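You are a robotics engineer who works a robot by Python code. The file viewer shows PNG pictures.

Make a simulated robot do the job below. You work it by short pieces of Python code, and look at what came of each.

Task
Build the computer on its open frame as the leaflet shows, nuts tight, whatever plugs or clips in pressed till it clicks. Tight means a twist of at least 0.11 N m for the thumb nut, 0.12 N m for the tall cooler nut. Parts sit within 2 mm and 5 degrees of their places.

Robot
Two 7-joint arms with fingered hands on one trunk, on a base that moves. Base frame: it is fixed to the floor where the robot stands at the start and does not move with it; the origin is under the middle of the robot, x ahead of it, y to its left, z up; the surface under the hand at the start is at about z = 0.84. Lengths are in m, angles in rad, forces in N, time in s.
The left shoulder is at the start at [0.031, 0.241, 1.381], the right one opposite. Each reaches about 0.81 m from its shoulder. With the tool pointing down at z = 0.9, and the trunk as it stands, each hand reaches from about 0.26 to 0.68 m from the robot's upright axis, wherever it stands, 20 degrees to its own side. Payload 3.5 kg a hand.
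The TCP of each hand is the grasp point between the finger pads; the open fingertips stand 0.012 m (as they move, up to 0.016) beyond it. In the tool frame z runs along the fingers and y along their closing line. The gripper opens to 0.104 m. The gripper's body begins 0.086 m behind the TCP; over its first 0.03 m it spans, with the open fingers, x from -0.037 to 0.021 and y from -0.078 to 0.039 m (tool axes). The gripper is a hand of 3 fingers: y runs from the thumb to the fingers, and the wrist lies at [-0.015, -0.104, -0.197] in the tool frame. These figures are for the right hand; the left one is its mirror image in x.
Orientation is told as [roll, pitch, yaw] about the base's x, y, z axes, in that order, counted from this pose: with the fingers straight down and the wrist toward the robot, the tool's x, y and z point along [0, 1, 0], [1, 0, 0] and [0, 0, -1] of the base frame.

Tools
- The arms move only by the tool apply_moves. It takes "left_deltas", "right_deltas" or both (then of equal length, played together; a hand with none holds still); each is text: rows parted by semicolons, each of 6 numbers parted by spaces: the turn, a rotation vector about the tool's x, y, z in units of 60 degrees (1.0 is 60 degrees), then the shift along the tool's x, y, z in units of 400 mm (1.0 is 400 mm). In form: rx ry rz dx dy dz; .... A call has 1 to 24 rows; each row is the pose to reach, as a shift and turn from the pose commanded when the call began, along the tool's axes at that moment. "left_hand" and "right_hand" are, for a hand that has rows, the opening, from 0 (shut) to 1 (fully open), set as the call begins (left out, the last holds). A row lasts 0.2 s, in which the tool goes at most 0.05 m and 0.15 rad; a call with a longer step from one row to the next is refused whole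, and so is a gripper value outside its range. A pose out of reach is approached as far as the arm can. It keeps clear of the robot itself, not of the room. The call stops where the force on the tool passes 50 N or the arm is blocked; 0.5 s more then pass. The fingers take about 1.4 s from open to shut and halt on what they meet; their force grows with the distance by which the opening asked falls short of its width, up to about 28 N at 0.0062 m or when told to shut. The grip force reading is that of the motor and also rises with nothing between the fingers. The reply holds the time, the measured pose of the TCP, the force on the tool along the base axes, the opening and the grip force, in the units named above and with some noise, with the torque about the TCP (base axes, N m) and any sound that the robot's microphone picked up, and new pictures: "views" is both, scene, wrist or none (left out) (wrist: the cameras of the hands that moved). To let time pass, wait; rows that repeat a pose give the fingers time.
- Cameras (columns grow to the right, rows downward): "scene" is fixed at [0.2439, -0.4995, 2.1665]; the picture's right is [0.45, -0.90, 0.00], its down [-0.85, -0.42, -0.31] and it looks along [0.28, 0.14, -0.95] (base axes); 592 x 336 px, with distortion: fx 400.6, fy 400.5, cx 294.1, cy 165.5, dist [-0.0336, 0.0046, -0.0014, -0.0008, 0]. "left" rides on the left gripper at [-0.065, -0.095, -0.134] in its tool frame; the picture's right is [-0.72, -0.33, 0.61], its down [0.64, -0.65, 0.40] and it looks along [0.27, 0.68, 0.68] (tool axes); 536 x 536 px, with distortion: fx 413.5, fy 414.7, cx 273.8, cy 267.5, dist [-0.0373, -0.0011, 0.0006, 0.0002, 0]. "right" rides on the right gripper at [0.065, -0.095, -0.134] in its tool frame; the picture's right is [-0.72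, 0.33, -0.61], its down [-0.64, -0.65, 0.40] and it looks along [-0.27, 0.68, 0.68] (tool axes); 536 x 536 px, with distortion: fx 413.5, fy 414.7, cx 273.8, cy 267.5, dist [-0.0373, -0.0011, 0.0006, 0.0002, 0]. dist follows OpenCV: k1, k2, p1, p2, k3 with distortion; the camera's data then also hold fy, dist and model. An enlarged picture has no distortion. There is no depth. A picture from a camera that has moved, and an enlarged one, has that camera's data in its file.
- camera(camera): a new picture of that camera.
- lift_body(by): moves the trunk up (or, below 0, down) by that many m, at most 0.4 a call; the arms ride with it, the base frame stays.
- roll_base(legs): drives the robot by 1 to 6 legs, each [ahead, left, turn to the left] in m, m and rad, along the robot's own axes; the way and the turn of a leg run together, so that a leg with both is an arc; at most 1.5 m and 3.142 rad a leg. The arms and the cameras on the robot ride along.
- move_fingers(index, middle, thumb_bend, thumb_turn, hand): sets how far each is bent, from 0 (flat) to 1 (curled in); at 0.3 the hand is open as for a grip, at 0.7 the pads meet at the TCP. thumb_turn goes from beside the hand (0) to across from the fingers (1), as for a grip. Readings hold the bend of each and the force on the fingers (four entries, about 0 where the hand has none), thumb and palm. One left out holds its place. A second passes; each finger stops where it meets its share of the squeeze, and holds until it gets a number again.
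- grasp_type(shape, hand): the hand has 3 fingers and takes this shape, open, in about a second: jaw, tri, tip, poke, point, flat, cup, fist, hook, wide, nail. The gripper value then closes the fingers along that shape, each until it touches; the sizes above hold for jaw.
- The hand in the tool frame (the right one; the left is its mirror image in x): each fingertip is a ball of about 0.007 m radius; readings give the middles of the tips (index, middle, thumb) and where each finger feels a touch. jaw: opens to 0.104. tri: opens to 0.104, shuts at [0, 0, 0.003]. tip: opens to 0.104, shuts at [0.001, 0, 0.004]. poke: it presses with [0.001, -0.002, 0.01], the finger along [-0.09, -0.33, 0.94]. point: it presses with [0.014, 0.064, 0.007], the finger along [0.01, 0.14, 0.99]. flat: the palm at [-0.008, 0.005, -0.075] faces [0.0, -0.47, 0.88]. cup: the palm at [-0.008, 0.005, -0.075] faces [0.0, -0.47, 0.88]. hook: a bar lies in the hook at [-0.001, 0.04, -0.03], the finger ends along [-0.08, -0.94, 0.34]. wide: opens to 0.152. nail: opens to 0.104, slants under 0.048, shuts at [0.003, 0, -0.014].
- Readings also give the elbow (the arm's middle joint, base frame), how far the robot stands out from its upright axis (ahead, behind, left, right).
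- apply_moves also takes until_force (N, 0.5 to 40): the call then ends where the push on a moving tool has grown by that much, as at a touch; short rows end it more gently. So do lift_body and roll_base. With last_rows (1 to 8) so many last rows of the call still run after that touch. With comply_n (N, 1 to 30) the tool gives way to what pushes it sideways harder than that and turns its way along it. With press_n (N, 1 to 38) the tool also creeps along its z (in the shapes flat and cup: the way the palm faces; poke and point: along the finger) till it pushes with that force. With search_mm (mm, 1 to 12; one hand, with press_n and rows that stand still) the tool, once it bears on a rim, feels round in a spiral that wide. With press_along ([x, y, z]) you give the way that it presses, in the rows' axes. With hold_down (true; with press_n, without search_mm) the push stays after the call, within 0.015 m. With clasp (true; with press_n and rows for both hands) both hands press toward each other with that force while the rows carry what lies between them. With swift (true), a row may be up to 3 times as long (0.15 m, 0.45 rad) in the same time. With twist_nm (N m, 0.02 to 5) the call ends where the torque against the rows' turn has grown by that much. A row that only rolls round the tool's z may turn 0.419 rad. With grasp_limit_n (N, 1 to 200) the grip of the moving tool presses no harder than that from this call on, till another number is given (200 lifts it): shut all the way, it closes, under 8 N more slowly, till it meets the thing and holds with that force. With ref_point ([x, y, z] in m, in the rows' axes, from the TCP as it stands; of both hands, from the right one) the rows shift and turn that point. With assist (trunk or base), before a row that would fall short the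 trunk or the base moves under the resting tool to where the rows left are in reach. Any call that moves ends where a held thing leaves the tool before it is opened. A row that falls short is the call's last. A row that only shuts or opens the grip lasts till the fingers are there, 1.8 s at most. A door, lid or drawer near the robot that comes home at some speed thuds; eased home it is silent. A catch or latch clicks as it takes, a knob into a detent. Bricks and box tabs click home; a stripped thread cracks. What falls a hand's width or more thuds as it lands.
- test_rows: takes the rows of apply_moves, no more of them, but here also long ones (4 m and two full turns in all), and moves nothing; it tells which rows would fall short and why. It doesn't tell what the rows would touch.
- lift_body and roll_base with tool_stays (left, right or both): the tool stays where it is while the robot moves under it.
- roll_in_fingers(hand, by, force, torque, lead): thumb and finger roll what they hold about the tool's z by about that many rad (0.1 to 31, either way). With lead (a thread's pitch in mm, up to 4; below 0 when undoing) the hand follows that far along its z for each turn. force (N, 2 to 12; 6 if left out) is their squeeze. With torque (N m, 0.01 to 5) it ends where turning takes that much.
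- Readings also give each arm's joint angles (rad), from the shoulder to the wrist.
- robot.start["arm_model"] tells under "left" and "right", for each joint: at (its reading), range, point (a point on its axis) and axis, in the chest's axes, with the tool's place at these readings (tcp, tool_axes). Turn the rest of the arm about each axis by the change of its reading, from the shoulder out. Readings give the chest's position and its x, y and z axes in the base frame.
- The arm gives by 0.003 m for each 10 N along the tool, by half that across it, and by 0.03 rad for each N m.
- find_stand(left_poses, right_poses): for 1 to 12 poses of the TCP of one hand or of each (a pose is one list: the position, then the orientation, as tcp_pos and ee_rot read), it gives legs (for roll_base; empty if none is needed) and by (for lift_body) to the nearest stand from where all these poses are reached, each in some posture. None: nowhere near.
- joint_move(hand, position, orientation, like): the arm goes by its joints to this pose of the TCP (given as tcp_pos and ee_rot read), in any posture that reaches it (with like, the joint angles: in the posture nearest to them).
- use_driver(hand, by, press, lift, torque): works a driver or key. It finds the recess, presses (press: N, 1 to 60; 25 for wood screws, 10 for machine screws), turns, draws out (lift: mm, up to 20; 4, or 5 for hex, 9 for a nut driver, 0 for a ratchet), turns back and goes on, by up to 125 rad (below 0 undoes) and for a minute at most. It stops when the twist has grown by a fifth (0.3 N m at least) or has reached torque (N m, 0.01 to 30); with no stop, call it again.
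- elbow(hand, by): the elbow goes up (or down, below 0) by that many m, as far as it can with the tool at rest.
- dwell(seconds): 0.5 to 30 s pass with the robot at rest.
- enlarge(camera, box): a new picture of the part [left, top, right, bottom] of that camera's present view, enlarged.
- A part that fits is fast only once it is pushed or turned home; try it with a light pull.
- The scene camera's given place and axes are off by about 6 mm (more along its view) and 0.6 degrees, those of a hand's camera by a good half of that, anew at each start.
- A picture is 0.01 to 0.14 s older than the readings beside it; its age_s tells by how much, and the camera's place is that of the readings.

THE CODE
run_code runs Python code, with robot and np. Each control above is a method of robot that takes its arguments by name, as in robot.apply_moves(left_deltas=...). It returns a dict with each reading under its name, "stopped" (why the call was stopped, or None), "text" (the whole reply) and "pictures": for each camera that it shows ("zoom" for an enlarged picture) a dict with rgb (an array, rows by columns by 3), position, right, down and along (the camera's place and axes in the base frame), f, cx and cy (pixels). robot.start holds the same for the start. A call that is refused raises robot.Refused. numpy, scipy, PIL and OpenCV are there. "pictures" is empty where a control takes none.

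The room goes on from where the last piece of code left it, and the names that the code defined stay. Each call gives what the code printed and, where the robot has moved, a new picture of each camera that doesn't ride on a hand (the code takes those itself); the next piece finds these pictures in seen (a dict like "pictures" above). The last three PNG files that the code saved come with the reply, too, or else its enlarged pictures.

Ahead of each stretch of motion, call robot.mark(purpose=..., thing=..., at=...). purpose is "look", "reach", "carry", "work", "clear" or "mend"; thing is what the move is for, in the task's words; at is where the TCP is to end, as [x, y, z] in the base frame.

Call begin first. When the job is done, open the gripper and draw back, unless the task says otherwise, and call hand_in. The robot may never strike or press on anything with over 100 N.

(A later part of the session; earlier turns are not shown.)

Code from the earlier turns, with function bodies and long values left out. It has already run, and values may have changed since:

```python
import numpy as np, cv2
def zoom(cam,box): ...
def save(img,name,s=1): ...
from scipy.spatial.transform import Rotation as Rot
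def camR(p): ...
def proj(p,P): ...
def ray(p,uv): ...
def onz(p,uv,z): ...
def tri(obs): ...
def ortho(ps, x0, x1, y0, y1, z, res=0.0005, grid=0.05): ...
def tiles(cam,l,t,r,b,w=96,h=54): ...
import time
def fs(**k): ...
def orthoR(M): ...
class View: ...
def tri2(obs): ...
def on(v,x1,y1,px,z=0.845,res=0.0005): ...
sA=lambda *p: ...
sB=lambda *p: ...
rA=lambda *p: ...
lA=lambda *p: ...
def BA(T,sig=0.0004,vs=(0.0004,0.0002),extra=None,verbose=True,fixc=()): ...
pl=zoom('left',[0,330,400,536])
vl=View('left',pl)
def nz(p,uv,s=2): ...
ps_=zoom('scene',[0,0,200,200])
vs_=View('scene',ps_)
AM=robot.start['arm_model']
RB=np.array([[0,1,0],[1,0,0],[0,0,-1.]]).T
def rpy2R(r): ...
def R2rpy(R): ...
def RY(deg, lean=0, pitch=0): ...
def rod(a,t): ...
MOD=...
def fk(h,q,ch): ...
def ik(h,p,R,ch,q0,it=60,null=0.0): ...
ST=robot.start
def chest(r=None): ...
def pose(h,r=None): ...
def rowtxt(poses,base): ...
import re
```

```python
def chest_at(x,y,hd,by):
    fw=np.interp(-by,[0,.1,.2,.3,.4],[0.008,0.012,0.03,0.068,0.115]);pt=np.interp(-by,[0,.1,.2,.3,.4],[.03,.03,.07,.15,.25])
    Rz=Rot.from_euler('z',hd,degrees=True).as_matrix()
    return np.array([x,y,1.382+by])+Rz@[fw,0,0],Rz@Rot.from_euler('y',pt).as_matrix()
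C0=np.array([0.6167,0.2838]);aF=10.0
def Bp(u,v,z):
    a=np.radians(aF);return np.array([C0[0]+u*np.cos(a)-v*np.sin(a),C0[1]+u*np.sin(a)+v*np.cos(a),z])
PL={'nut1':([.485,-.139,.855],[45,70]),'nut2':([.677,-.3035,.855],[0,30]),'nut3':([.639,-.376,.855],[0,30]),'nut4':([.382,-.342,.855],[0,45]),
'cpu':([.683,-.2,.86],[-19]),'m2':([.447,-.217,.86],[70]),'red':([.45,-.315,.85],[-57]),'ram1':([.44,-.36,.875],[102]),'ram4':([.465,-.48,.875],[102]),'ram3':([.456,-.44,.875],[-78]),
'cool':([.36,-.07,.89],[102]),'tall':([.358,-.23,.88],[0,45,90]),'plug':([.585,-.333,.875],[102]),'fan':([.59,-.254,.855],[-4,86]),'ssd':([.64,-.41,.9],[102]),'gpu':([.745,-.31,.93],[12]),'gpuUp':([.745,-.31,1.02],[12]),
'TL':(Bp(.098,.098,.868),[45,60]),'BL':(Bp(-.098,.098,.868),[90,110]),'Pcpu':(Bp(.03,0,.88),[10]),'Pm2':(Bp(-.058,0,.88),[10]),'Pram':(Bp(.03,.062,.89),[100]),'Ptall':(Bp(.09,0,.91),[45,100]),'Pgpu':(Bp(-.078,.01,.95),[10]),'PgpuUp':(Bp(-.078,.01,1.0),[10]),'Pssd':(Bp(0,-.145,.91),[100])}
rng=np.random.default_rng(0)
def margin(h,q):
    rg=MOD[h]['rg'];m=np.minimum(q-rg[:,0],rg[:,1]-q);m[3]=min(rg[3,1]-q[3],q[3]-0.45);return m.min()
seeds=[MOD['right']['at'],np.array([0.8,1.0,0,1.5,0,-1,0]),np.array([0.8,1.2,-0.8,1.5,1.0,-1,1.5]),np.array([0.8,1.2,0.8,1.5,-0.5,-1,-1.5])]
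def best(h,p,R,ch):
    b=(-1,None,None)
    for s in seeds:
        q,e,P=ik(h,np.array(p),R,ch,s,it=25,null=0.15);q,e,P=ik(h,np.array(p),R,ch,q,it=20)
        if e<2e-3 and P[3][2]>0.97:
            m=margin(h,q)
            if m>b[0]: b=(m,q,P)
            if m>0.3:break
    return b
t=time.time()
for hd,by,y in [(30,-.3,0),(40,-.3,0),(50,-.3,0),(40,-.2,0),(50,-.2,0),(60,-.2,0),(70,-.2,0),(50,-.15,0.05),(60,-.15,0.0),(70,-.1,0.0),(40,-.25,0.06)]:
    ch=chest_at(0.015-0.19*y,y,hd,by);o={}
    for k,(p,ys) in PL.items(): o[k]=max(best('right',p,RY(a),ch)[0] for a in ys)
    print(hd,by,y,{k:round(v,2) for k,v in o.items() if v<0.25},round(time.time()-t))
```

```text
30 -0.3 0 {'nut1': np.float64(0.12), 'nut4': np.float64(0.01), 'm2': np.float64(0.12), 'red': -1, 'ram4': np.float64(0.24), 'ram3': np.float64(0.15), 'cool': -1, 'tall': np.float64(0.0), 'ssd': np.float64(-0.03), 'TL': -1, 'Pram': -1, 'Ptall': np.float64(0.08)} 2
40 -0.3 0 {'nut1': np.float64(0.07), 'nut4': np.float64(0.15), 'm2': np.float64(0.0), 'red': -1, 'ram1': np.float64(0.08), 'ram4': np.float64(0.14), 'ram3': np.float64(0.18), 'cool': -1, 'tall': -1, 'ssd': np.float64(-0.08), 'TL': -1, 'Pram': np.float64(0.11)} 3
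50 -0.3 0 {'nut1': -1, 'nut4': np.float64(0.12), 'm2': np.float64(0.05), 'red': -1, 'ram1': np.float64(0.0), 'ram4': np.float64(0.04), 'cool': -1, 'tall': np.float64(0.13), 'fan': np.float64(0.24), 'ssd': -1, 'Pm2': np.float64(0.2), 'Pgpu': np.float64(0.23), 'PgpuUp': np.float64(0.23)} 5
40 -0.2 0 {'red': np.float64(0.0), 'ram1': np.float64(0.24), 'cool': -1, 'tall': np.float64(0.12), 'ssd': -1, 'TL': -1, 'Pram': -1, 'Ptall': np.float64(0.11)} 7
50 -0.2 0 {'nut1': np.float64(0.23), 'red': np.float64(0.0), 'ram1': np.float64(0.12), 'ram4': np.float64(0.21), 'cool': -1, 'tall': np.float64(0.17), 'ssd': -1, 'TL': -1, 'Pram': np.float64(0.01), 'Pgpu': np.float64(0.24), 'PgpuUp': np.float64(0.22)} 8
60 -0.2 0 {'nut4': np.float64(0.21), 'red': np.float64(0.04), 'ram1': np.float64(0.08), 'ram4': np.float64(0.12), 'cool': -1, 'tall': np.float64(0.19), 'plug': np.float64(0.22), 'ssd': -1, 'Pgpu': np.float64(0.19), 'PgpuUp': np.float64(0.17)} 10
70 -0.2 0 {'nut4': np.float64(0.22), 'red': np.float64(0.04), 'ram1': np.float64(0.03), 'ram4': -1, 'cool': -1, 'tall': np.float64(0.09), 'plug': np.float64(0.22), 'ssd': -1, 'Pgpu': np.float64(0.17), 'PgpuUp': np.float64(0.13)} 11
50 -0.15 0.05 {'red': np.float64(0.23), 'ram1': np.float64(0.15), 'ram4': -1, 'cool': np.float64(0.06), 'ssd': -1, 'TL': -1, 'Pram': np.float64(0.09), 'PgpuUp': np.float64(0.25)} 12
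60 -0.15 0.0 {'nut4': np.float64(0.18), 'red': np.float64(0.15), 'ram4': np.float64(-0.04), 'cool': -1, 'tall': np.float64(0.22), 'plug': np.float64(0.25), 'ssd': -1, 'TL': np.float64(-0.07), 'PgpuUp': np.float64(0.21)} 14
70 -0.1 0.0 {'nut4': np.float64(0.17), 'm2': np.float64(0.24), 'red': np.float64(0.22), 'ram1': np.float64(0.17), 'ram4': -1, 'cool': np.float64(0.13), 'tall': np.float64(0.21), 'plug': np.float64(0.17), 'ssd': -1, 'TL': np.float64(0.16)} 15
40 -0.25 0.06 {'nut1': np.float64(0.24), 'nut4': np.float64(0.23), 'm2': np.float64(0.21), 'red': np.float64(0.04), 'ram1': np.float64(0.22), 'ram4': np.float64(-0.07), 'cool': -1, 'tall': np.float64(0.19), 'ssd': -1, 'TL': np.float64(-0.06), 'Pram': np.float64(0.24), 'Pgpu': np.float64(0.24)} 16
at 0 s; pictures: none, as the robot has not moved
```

```python
OB={'red':([.40,.28],.03,1.07),'yel':([.318,.29],.016,1.035)}
def clear(h,P,p,R):
    S,E,W=P[1],P[3],P[5];sx=1 if h=='right' else -1
    pts=[(S+(E-S)*t,.05) for t in np.linspace(0.3,1,7)]+[(E+(W-E)*t,.042) for t in np.linspace(0,1,12)]+[(E,.055),(W,.048),(p+R@[sx*.065,-.095,-.134],.024),(p+R@[sx*.03,-.09,-.155],.02),(p+R@[-sx*.012,-.065,-.15],.045),(p+R@[-sx*.008,-.02,-.10],.04)]
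    X=np.array([a for a,b in pts]);r=np.array([b for a,b in pts]);o={}
    for k,(c,rr,top) in OB.items():
        o[k]=(np.hypot(np.maximum(np.linalg.norm(X[:,:2]-c,axis=1)-rr,0),np.maximum(X[:,2]-top,0))-r).min()
    o['bask']=(np.hypot(np.maximum(0.415+0.19*(X[:,0]-.48)-X[:,1],0),np.maximum(X[:,2]-.96,0))-r).min()
    o['tab']=(X[:,2]-.84-r).min()
    k=min(o,key=o.get);return o[k],k
def swivel(h,p,R,ch,n=14):
    out=[];rg=MOD[h]['rg']
    for i in range(n):
        s=rng.uniform(rg[:,0]*.7,rg[:,1]*.8);s[3]=1.3;s[5]=-abs(s[5])*.7
        q,e,P=ik(h,np.array(p,float),R,ch,s,it=40)
        if e<1e-3: out.append((round(clear(h,P,np.array(p),R)[0],3),clear(h,P,np.array(p),R)[1],round(margin(h,q),2),np.round(P[3],2).tolist(),np.round(q,2).tolist()))
    return sorted(out,key=lambda a:-a[0])
for st in [(0,0,15,-.3),(0,0,5,-.3),(0,0.06,11,-.3),(0.02,0.06,11,-.25)]:
    ch=chest_at(*st);print(st)
    for nm,p in [('pick',[.621,.053,.872]),('mid',[.625,.27,.97]),('place',Bp(.031,.099,.876))]:
        o=swivel('left',p,RY(11),ch,30);o=[a for a in o if a[2]>0.05]
        print('  ',nm,o[:1],[ (float(a[0]),a[3][2]) for a in o[::3]])
    print('  R',best('right',Bp(.006,-.098,.87),RY(10),ch)[:2])
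```

```text
(0, 0, 15, -0.3)
   pick [(np.float64(0.018), 'red', np.float64(0.2), [0.32, 0.24, 1.12], [1.89, -0.2, -1.89, 1.02, 1.27, -1.12, 1.3])] [(0.018, 1.12), (-0.025, 1.03)]
   mid [(np.float64(0.066), 'red', np.float64(0.52), [0.27, 0.39, 1.19], [2.17, 0.3, -2.04, 1.24, 1.58, -0.98, 0.93])] [(0.066, 1.19), (0.023, 1.09), (-0.006, 1.05), (-0.042, 1.0), (-0.042, 0.98)]
   place [(np.float64(0.011), 'bask', np.float64(0.7), [0.25, 0.44, 1.03], [1.52, 0.51, -1.21, 1.15, 0.97, -1.18, 0.56])] [(0.011, 1.03), (-0.005, 1.01), (-0.018, 1.0), (-0.039, 0.98), (-0.043, 0.95), (-0.047, 0.97), (-0.055, 0.96)]
  R (np.float64(0.3746312864966528), array([ 1.5462, -0.0268, -1.2826,  1.0062,  0.6982, -1.4028,  1.0779]))
(0, 0, 5, -0.3)
   pick [(np.float64(0.028), 'tab', np.float64(0.15), [0.32, 0.18, 0.92], [1.06, -0.25, -0.51, 1.33, -0.13, -1.73, 0.63])] [(0.028, 0.92), (0.013, 0.93), (-0.029, 0.97), (-0.051, 1.06)]
   mid [(np.float64(0.08), 'red', np.float64(0.06), [0.28, 0.38, 1.25], [2.47, 0.43, -2.5, 1.51, 1.74, -0.75, 1.05])] [(0.08, 1.25), (0.036, 1.11), (-0.006, 0.97), (-0.014, 1.01)]
   place [(np.float64(0.011), 'bask', np.float64(0.8), [0.26, 0.47, 1.03], [1.47, 0.85, -1.19, 1.42, 0.99, -1.21, 0.67])] [(0.011, 1.03), (0.011, 1.11), (-0.015, 1.0), (-0.042, 0.96), (-0.042, 0.93), (-0.046, 0.97), (-0.053, 0.92)]
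  R (-1, None)
(0, 0.06, 11, -0.3)
   pick [(np.float64(-0.022), 'red', np.float64(0.15), [0.34, 0.27, 1.08], [1.71, -0.25, -1.6, 0.93, 0.97, -1.32, 1.27])] [(-0.022, 1.08), (-0.033, 1.02)]
   mid [(np.float64(0.081), 'red', np.float64(0.06), [0.28, 0.37, 1.26], [2.44, 0.09, -2.5, 1.34, 1.96, -0.7, 1.04])] [(0.081, 1.26), (0.007, 1.04), (-0.04, 0.98)]
   place [(np.float64(0.011), 'bask', np.float64(0.84), [0.27, 0.5, 1.1], [1.8, 0.59, -1.72, 1.35, 1.16, -1.04, 0.91])] [(0.011, 1.1), (-0.014, 1.0), (-0.042, 0.97), (-0.052, 0.92), (-0.055, 0.93), (-0.055, 0.92)]
  R (np.float64(0.4730403850806042), array([ 1.5241,  0.0716, -1.2814,  1.1743,  0.7178, -1.4196,  1.0604]))
(0.02, 0.06, 11, -0.25)
   pick [(np.float64(0.035), 'red', np.float64(0.09), [0.34, 0.25, 1.15], [1.81, -0.31, -2.07, 0.93, 1.32, -1.04, 1.43])] [(0.035, 1.15), (-0.03, 1.05)]
   mid [(np.float64(0.055), 'red', np.float64(0.69), [0.31, 0.45, 1.15], [1.73, 0.38, -1.52, 1.4, 1.05, -1.31, 1.07])] [(0.055, 1.15), (0.0, 1.04), (-0.038, 1.0)]
   place [(np.float64(0.011), 'bask', np.float64(0.75), [0.27, 0.48, 1.03], [1.25, 0.52, -1.03, 1.33, 0.73, -1.26, 0.69])] [(0.011, 1.03), (0.006, 1.02), (-0.014, 1.0), (-0.036, 0.98), (-0.042, 0.96)]
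  R (np.float64(0.3153626631028347), array([ 1.1383, -0.0861, -0.8223,  1.1392,  0.2148, -1.4751,  0.7939]))
at 0 s; pictures: none, as the robot has not moved
```

```python
from scipy.spatial.transform import Slerp
LOG=[]
MOUNT={}
def campose(p): return np.array(p['position'],float),orthoR(camR(p))
def brief(r,hs=('left','right')):
    print('t',r['time'],'stopped',r['stopped'],{k:r[k] for k in r if 'sound' in k or 'heard' in k})
    for h in hs:
        print(' ',h,np.array(r[h+'_tcp_pos']),np.round(np.degrees(r[h+'_ee_rot']),1),'F',r[h+'_wrist_force'],'T',r[h+'_ft_torque'],'w',r[h+'_gripper_width'],'g',r[h+'_finger_force'],'el',r[h+'_elbow'])
def upd(r):
    global ST
    ST=r;LOG.append(r);return r
CMD={h:pose(h) for h in ['left','right']}
def sync(hs=('left','right')):
    for h in hs: CMD[h]=pose(h)
def dense(base,wps,blend=0.04,n=60):
    P=np.array([base[0]]+[np.asarray(w[0],float) for w in wps]);Rs=Rot.from_matrix([base[1]]+[w[1] for w in wps])
    sl=Slerp(np.arange(len(P)),Rs);K=len(P)-1
    lin=lambda t:np.array([np.interp(t,np.arange(K+1),P[:,i]) for i in range(3)]).T
    t=np.linspace(0,K,K*n+1);X=lin(t);L=np.linalg.norm(np.diff(P,axis=0),axis=1)+1e-9
    for k in range(1,K):
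        a=min(.5,blend/L[k-1]);b=min(.5,blend/L[k]);m=(t>k-a)&(t<k+b)
        s=np.where(t[m]<k,(t[m]-(k-a))/a/2,.5+(t[m]-k)/b/2)[:,None]
        X[m]=(1-s)**2*lin([k-a])+2*s*(1-s)*P[k]+s*s*lin([k+b])
    return X,sl(t)
def timing(X,Rs,v,w):
    ds=np.maximum(np.linalg.norm(np.diff(X,axis=0),axis=1)/v,(Rs[:-1].inv()*Rs[1:]).magnitude()/w)+1e-9
    return np.r_[0,np.cumsum(ds)]
def sample(X,Rs,s,N):
    sp=np.ones(N)
    if N>=3: sp[0]=.55;sp[-1]=.35
    if N>=6: sp[-2]=.7
    u=np.cumsum(sp)/sp.sum()*s[-1];u=np.minimum(u,s[-1])
    R=Slerp(s,Rs)(u).as_matrix()
    return [(np.array([np.interp(x,s,X[:,i]) for i in range(3)]),R[j]) for j,x in enumerate(u)]
def plan(wp,v=0.04,w=0.13,blend=0.04,N=None):
    D={h:dense(CMD[h],wp[h],blend) for h in wp};S={h:timing(*D[h],v,w) for h in wp}
    m=max(S[h][-1] for h in wp)
    if N is None: N=int(np.ceil(m+(1.4 if m>3.6 else 1.1 if m>1 else 0)))
    return {h:sample(*D[h],S[h],max(N,1)) for h in wp}
def simulate(h,rows,ch=None,q=None,show=True):
    ch=ch or chest();q=np.array(ST[h+'_joint angles']) if q is None else q;o=[]
    for p,R in rows:
        q,e,P=ik(h,p,R,ch,q,it=30);o.append((e,margin(h,q),)+clear(h,P,p,R)+(P[3],))
    if show:
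        i=int(np.argmin([a[2] for a in o]));print(h,'rows',len(rows),'err %.4f margin %.2f clear %.3f %s row %d'%(max(a[0] for a in o),min(a[1] for a in o),o[i][2],o[i][3],i),'elbow',o[-1][4],'q',np.round(q,2))
    return q
def dry(wp,**k):
    rows=plan(wp,**k)
    for h in rows: simulate(h,rows[h])
    t=robot.test_rows(**{h+'_deltas':rowtxt(rows[h][:24],CMD[h]) for h in rows})['text'];print(t.split('\n')[0][:600])
def run(rows,grip=None,quiet=False,**kw):
    n=len(next(iter(rows.values())))
    for i in range(0,n,24):
        a={h+'_deltas':rowtxt(rows[h][i:i+24],CMD[h]) for h in rows}
        if grip and i==0: a.update({h+'_hand':float(g) for h,g in grip.items()})
        r=upd(robot.apply_moves(**a,**kw))
        for h in rows: CMD[h]=rows[h][i:i+24][-1]
        if r['stopped'] or 'press_n' in kw or 'comply_n' in kw: sync(list(rows))
        if r['stopped']: break
    if not quiet: brief(r,list(rows))
    return r
def go(wp,grip=None,v=0.04,w=0.13,blend=0.04,N=None,hold=0,**kw):
    rows=plan(wp,v,w,blend,N)
    for h in rows: rows[h]+= [rows[h][-1]]*hold
    return run(rows,grip,**kw)
def mark(p,t,at): robot.mark(purpose=p,thing=t,at=[float(round(x,4)) for x in at])
def snap(cam): return robot.camera(camera=cam)['pictures'][cam]
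mark('reach','motherboard',[0.637,-0.145,0.872])
r=upd(robot.roll_base(legs=[[0.012,-0.10,0.19]]));sync();print(r['text'])
for h in ['left','right']:
    p=snap(h);c,Rc=campose(p);x,R=pose(h);print(R.T@(c-x),(Rc@R).ravel())
    c,Rc=campose(robot.start['pictures'][h]);x,R=pose(h,robot.start);print(R.T@(c-x),(Rc@R).ravel())
save(np.hstack([snap('left')['rgb'],snap('right')['rgb']]),'a.png')
```

```text
time: 1.7
left_tcp_pos: [0.4143, 0.1223, 1.1445]
left_ee_rot: [-0.001, -0.001, 0.186]
left_wrist_force: [1.5, -0.7, -0.2]
left_ft_torque: [-0.01, -0.02, -0.02]
left_gripper_width: 0.1036
left_finger_force: 0.0
left_shape: jaw
left_bend: [0.3, 0.3, 0.3, 0.97]
left_finger forces: [0.0, 0.0, 0.0, 0.0, 0.1, 0.0]
left_fingertips: [[-0.0062, 0.0587, 0.0028], [0.0114, 0.0597, 0.0042], [0.0003, -0.0588, 0.0022]]
left_joint angles: [0.457, 0.058, -0.351, 2.234, -0.024, -2.009, 0.344]
left_elbow: [0.151, 0.1801, 1.116]
right_tcp_pos: [0.4688, -0.2821, 1.1005]
right_ee_rot: [-0.001, 0.0, 0.185]
right_wrist_force: [0.0, 0.6, 0.1]
right_ft_torque: [-0.03, 0.04, -0.02]
right_gripper_width: 0.1036
right_finger_force: 0.0
right_shape: jaw
right_bend: [0.3, 0.3, 0.3, 0.97]
right_finger forces: [0.0, 0.1, 0.1, 0.0, 0.0, 0.1]
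right_fingertips: [[0.0058, 0.0581, 0.003], [-0.0107, 0.059, 0.0044], [-0.0003, -0.0597, 0.0023]]
right_joint angles: [0.208, 0.461, -0.087, 2.313, 0.37, -1.754, 0.374]
right_elbow: [0.1955, -0.444, 1.1171]
trunk travel left (down, up): [-0.476, 0.278]
robot x, y, heading: [0.0176, -0.0951, 0.181]
stands out: [0.504, 0.24, 0.31, 0.44]
chest position: [0.0301, -0.0955, 1.3816]
chest axes: [[0.9825, 0.1837, -0.0297], [-0.1838, 0.983, -0.0004], [0.0291, 0.0058, 0.9996]]
[-0.065  -0.0954 -0.1331] [-0.7174 -0.3295  0.6139  0.6431 -0.652   0.4016  0.2679  0.6829  0.6796]
[-0.0642 -0.0951 -0.1335] [-0.7178 -0.3268  0.6147  0.642  -0.6522  0.403   0.2692  0.684   0.678 ]
[ 0.0636 -0.0944 -0.1336] [-0.7193  0.3276 -0.6127 -0.6412 -0.6524  0.4039 -0.2674  0.6834  0.6793]
[ 0.0647 -0.0952 -0.1344] [-0.7181  0.3252 -0.6152 -0.6414 -0.6524  0.4037 -0.2701  0.6845  0.6771]
at 2 s; pictures: scene, a.png
```

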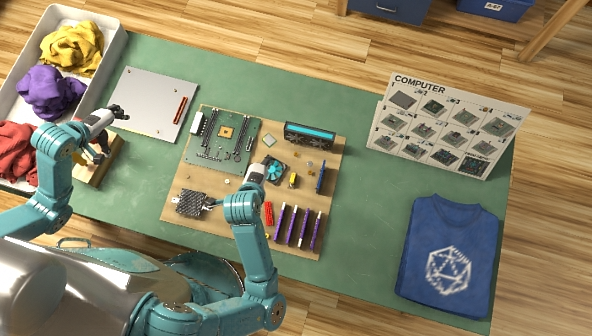

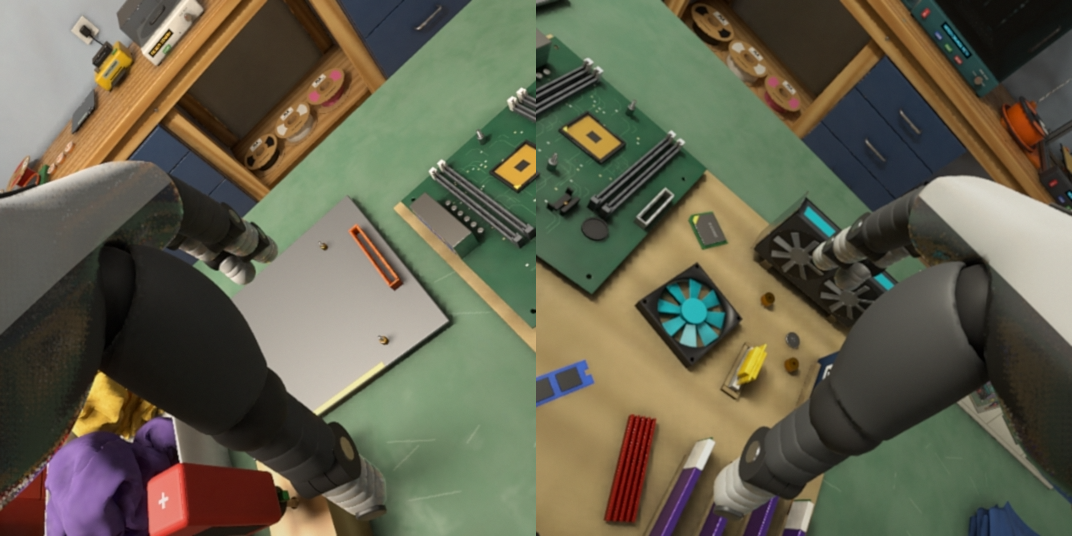

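```python
for P in [robot.start['pictures'],{h:snap(h) for h in ['left','right']}]:
    c1,R1=campose(P['left']);c2,R2=campose(P['right']);print(R1@(c2-c1),Rot.from_matrix(R1@R2.T).as_rotvec(),R1[:,2],R2[:,2])
vR1=View('right',tiles('right',0,0,340,536,w=130,h=130));vL1=View('left',tiles('left',130,100,536,536,w=130,h=130))
vS1=View('scene',tiles('scene',60,60,350,265))
save(ortho(vS1.fixed(),0.25,0.80,-0.45,0.12,0.855),'a.png')
save(ortho(vR1.fixed(),0.25,0.80,-0.45,0.12,0.855),'b.png')
save(ortho(vL1.fixed(),0.35,0.85,-0.10,0.45,0.855),'c.png')
wp={'left':[([.612,.051,1.16],RY(12))],'right':[([.628,-.147,1.16],RY(12))]}
dry(wp)
```

```text
[ 0.2332 -0.148  -0.0604] [ 0.0002  0.5957 -1.4189] [-0.6147 -0.403  -0.678 ] [ 0.6142 -0.4037 -0.6781]
[ 0.2335 -0.1486 -0.0586] [ 0.0004  0.5928 -1.4196] [-0.6135 -0.4029 -0.6792] [ 0.6134 -0.4033 -0.6791]
left rows 7 err 0.0000 margin 0.03 clear 0.141 yel row 1 elbow [0.2682 0.1198 1.2319] q [ 0.98 -0.21 -0.39  1.2  -0.08 -1.56  0.45]
right rows 7 err 0.0000 margin 0.22 clear 0.228 tab row 0 elbow [ 0.3387 -0.3186  1.2028] q [ 0.88  0.15 -0.39  1.53  0.23 -1.65  0.36]
every row is in reach
at 2 s; pictures: scene, a.png, b.png, c.png
```

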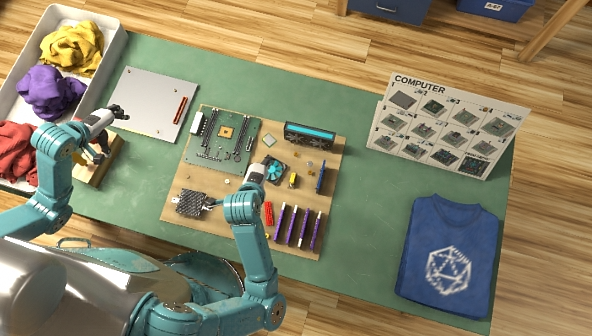

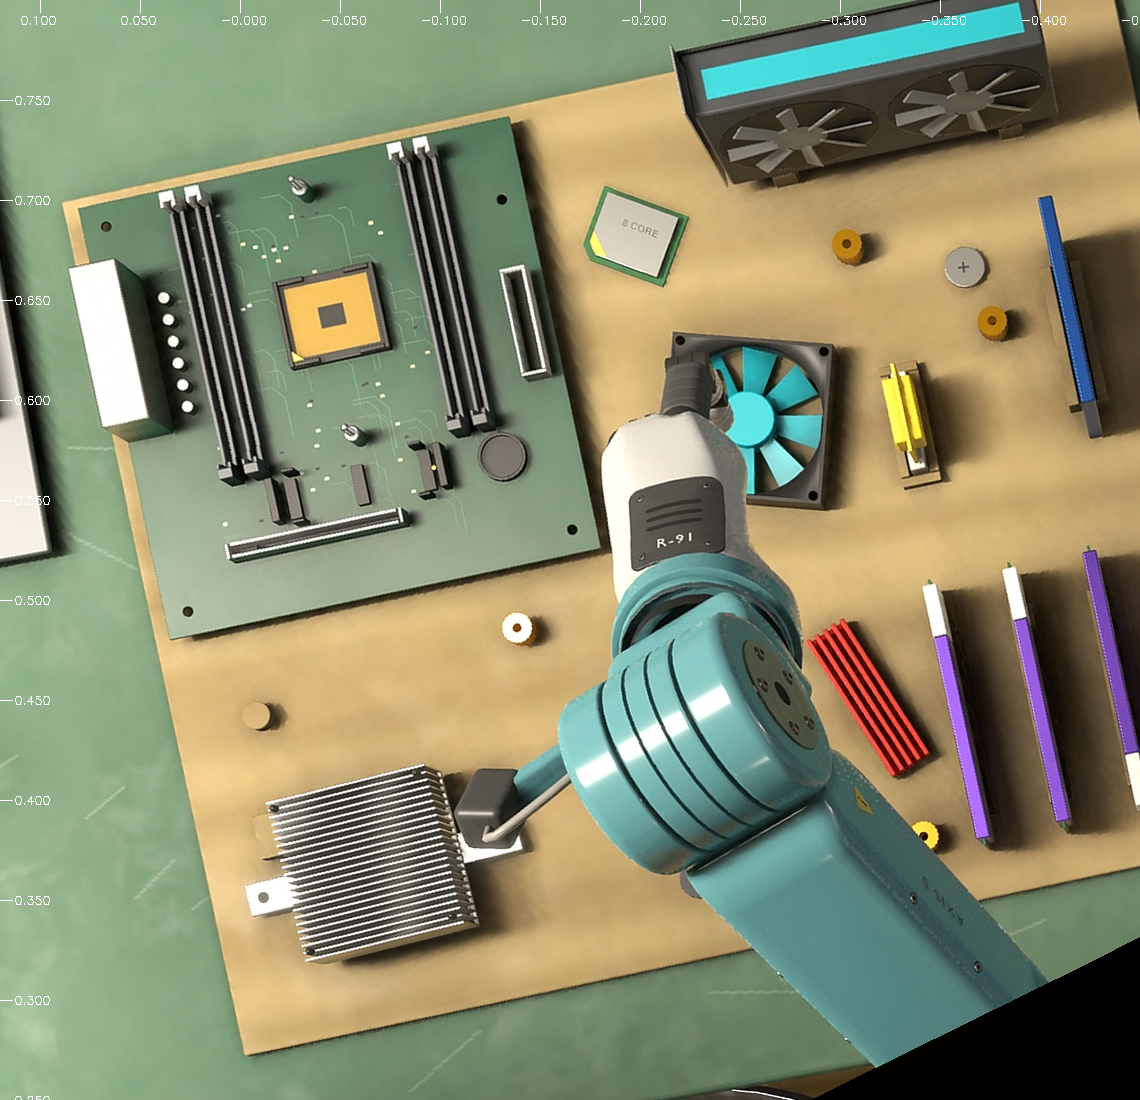

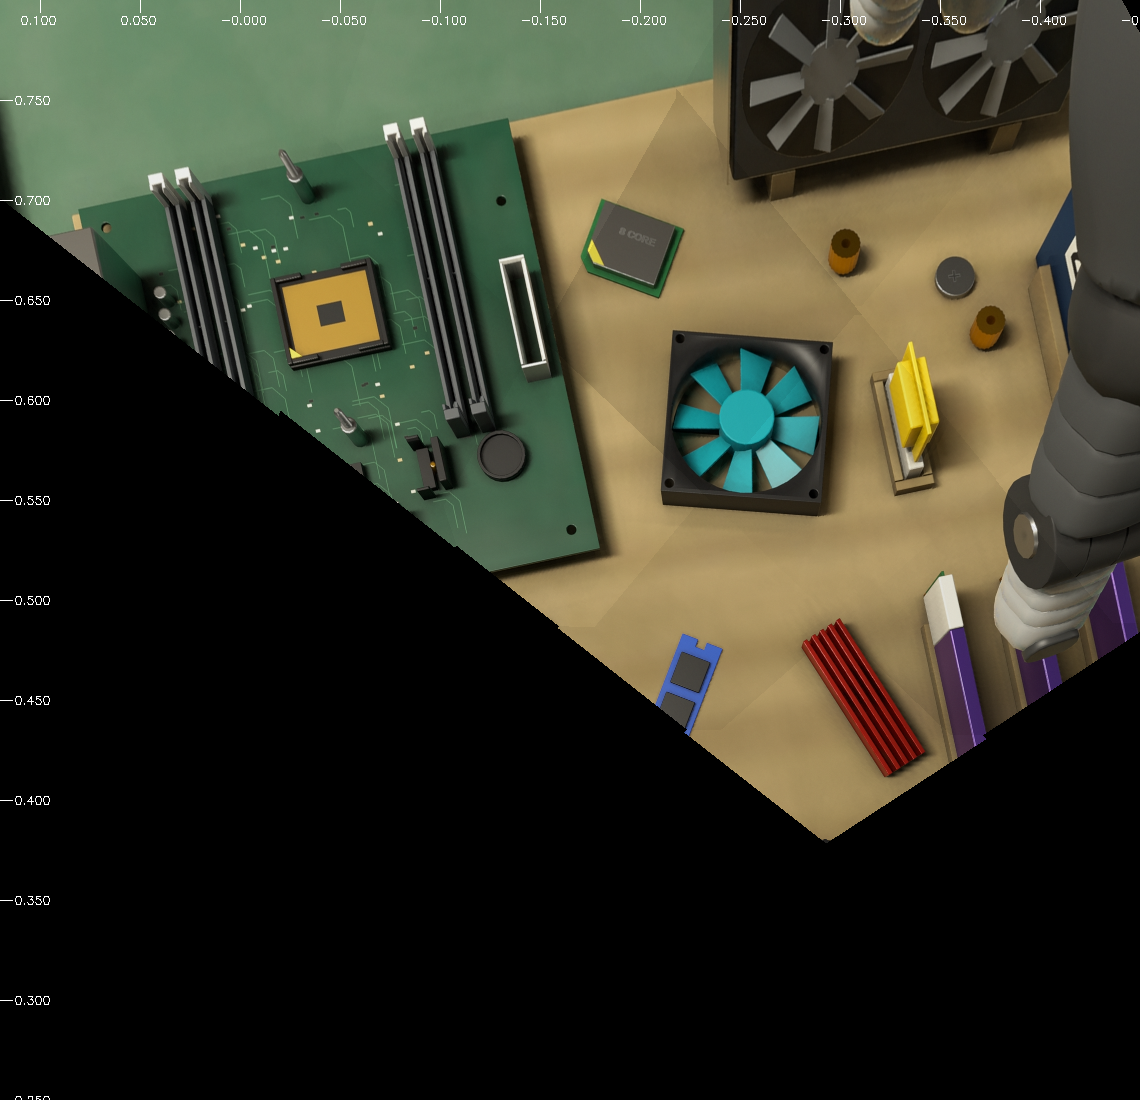

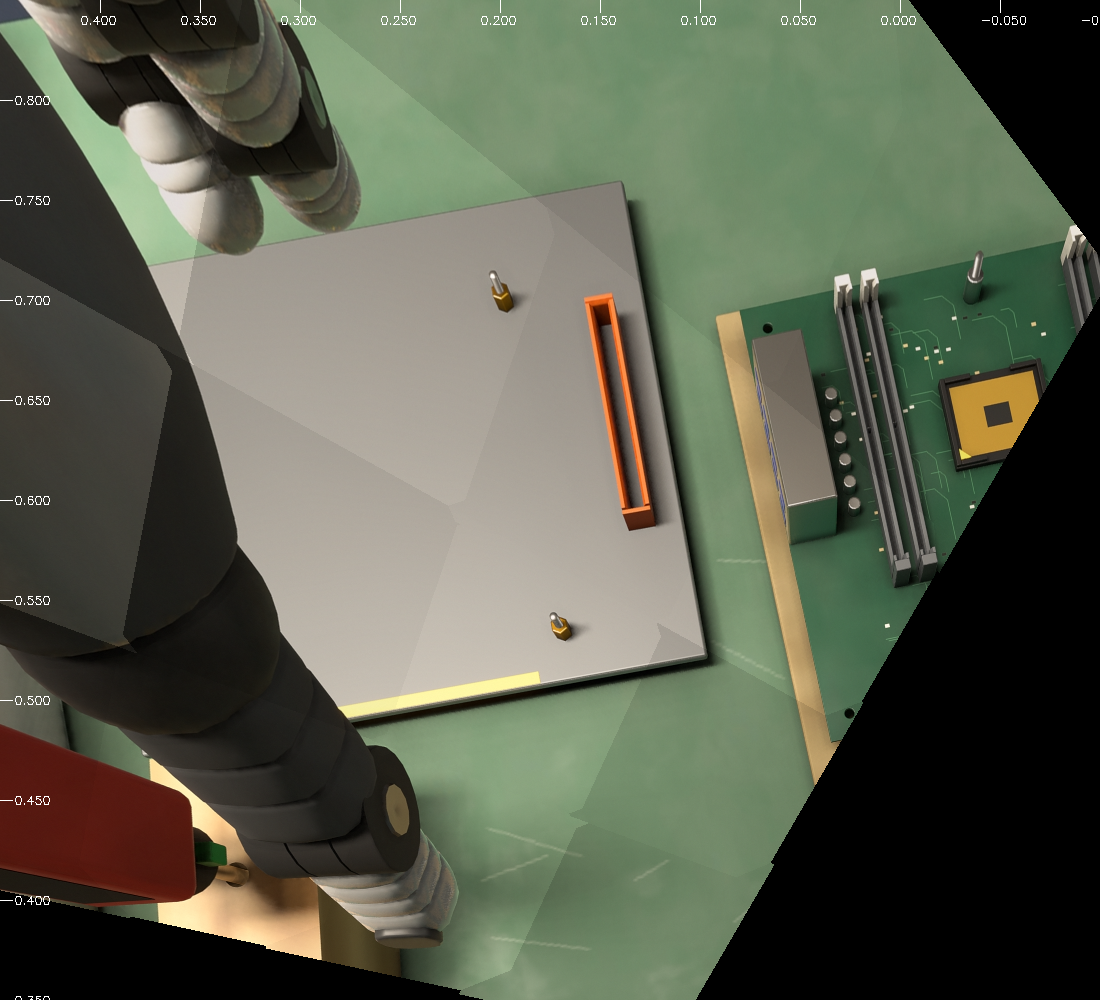

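```python
mark('reach','motherboard',[.628,-.147,1.16])
r=go(wp,grip={'right':0.72},hold=1)
print(r['left_fingertips'],r['right_fingertips'],r['chest position'],r['trunk travel left (down, up)'],r['left_joint angles'],r['right_joint angles'])
for i in range(3):
    time.sleep(0.3);p=snap('right');print(p['position'],p['right'],p['along'])
save(np.hstack([snap('left')['rgb'],snap('right')['rgb']]),'a.png')
vS2=View('scene',tiles('scene',60,60,350,265))
save(ortho(vS2.fixed(),0.25,0.80,-0.02,0.55,0.848),'b.png')
save(ortho(vS2.fixed(),0.30,0.82,-0.52,-0.05,0.86),'c.png')
```

```text
t 3.7 stopped None {}
  left [0.6103 0.0462 1.1579] [ 0.2  0.3 11.9] F [0.6, -0.6, 0.1] T [0.02, 0.02, -0.02] w 0.1036 g 0.0 el [0.282, 0.1783, 1.2636]
  right [ 0.6285 -0.1482  1.1592] [ 0.   0.  12.2] F [0.5, -0.7, 0.5] T [-0.03, 0.01, 0.01] w 0.0743 g 0.2 el [0.3447, -0.3304, 1.207]
[[-0.0062, 0.0587, 0.0028], [0.0114, 0.0597, 0.0042], [0.0003, -0.0588, 0.0022]] [[0.0057, 0.0434, 0.0044], [-0.0107, 0.0433, 0.0037], [-0.0004, -0.0464, 0.0033]] [0.0302, -0.0959, 1.3815] [-0.476, 0.278] [1.138, 0.021, -0.826, 1.196, 0.34, -1.525, 0.761] [0.899, 0.209, -0.457, 1.532, 0.298, -1.637, 0.419]
[ 0.5219 -0.104   1.2935] [ 0.4692 -0.6347  0.614 ] [ 0.7256 -0.1192 -0.6777]
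[ 0.5219 -0.104   1.2935] [ 0.4692 -0.6347  0.614 ] [ 0.7256 -0.1192 -0.6777]
[ 0.5219 -0.104   1.2935] [ 0.4692 -0.6347  0.614 ] [ 0.7256 -0.1192 -0.6777]
at 4 s; pictures: scene, a.png, b.png, c.png
```

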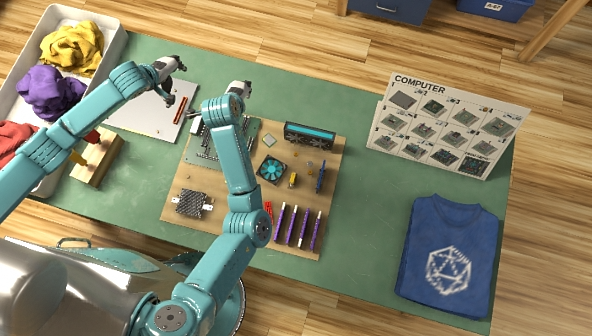

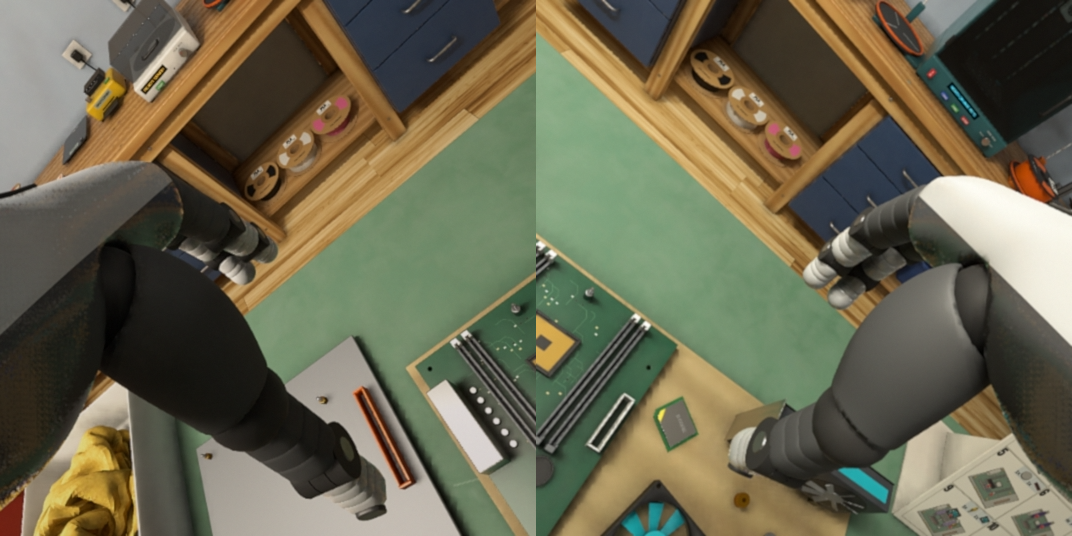

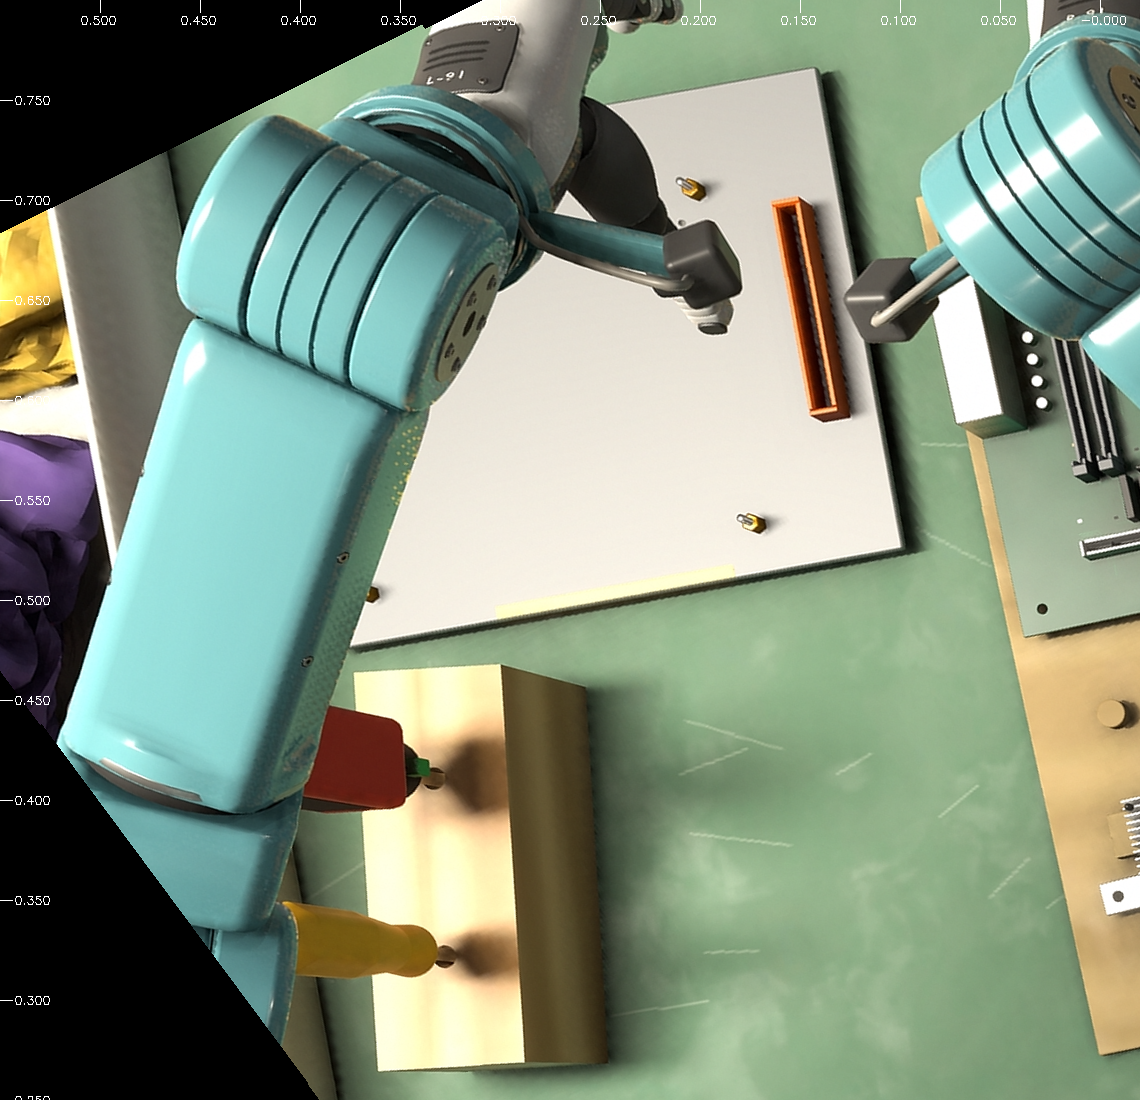

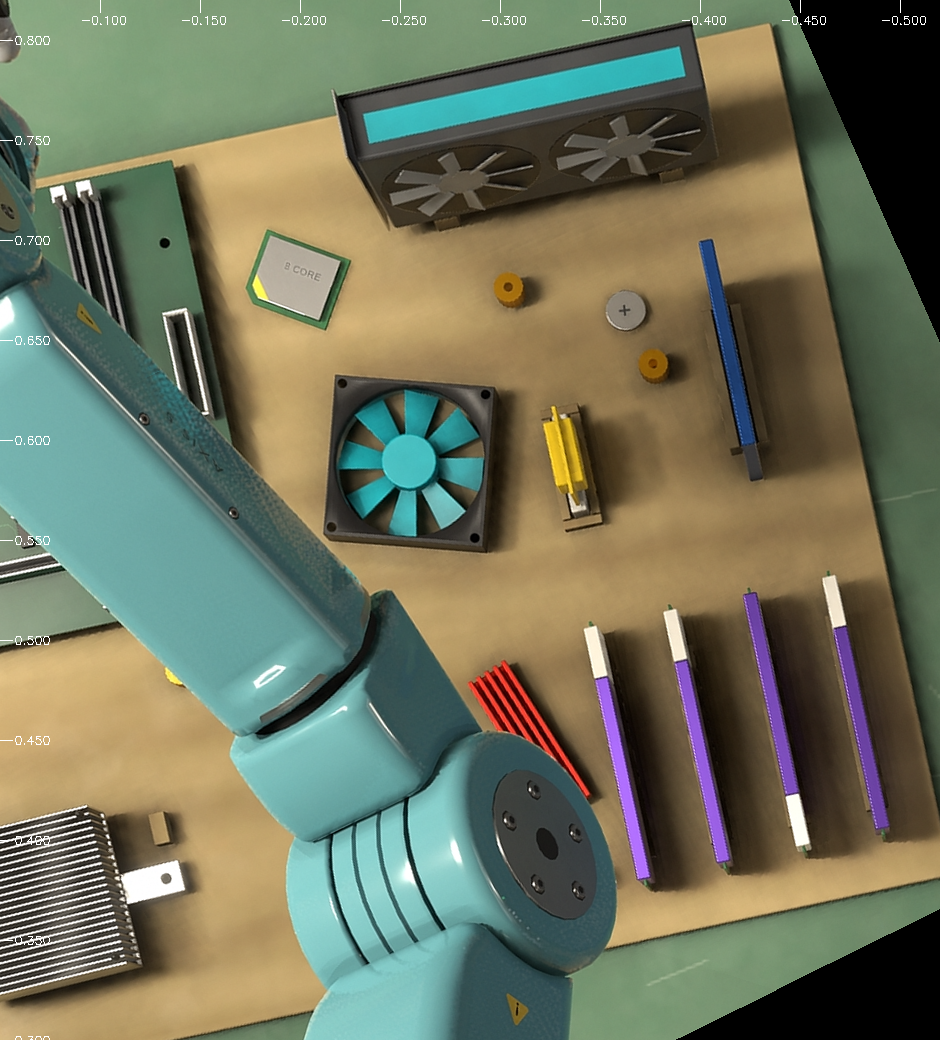

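```python
OB['red']=([.403,.292],.03,1.07);OB['yel']=([.3185,.287],.016,1.035)
vR2=View('right',tiles('right',0,230,300,536,w=130,h=130));vL2=View('left',tiles('left',190,260,536,536,w=130,h=130))
mark('reach','motherboard',[.628,-.147,1.0])
r=upd(robot.lift_body(by=-0.16));sync();brief(r);print(r['chest position'],r['chest axes'],r['trunk travel left (down, up)'])
vR3=View('right',tiles('right',0,130,330,536,w=130,h=130));vL3=View('left',tiles('left',200,130,536,536,w=130,h=130))
save(np.hstack([snap('left')['rgb'],snap('right')['rgb']]),'a.png')
save(np.hstack([ortho(v.fixed(),0.55,0.78,-0.25,-0.0,0.855) for v in (vR2,vR3)]),'b.png')
save(np.hstack([ortho(v.fixed(),0.55,0.78,-0.1,0.15,0.855) for v in (vL2,vL3)]),'c.png')
```

```text
t 6.2 stopped None {}
  left [0.6123 0.0487 1.0003] [ 0.2  0.  11.9] F [-0.1, 0.0, 0.9] T [0.01, -0.01, -0.03] w 0.1036 g 0.1 el [0.2925, 0.1576, 1.0578]
  right [ 0.6278 -0.1481  1.0019] [ 0.  -0.1 12.2] F [-0.3, -0.3, 0.1] T [-0.01, 0.01, 0.0] w 0.0743 g 0.0 el [0.3544, -0.3179, 1.025]
[0.0603, -0.0902, 1.2224] [[0.9766, 0.1827, -0.1135], [-0.1839, 0.9829, 0.0], [0.1116, 0.0209, 0.9935]] [-0.316, 0.438]
at 6 s; pictures: scene, a.png, b.png, c.png
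```

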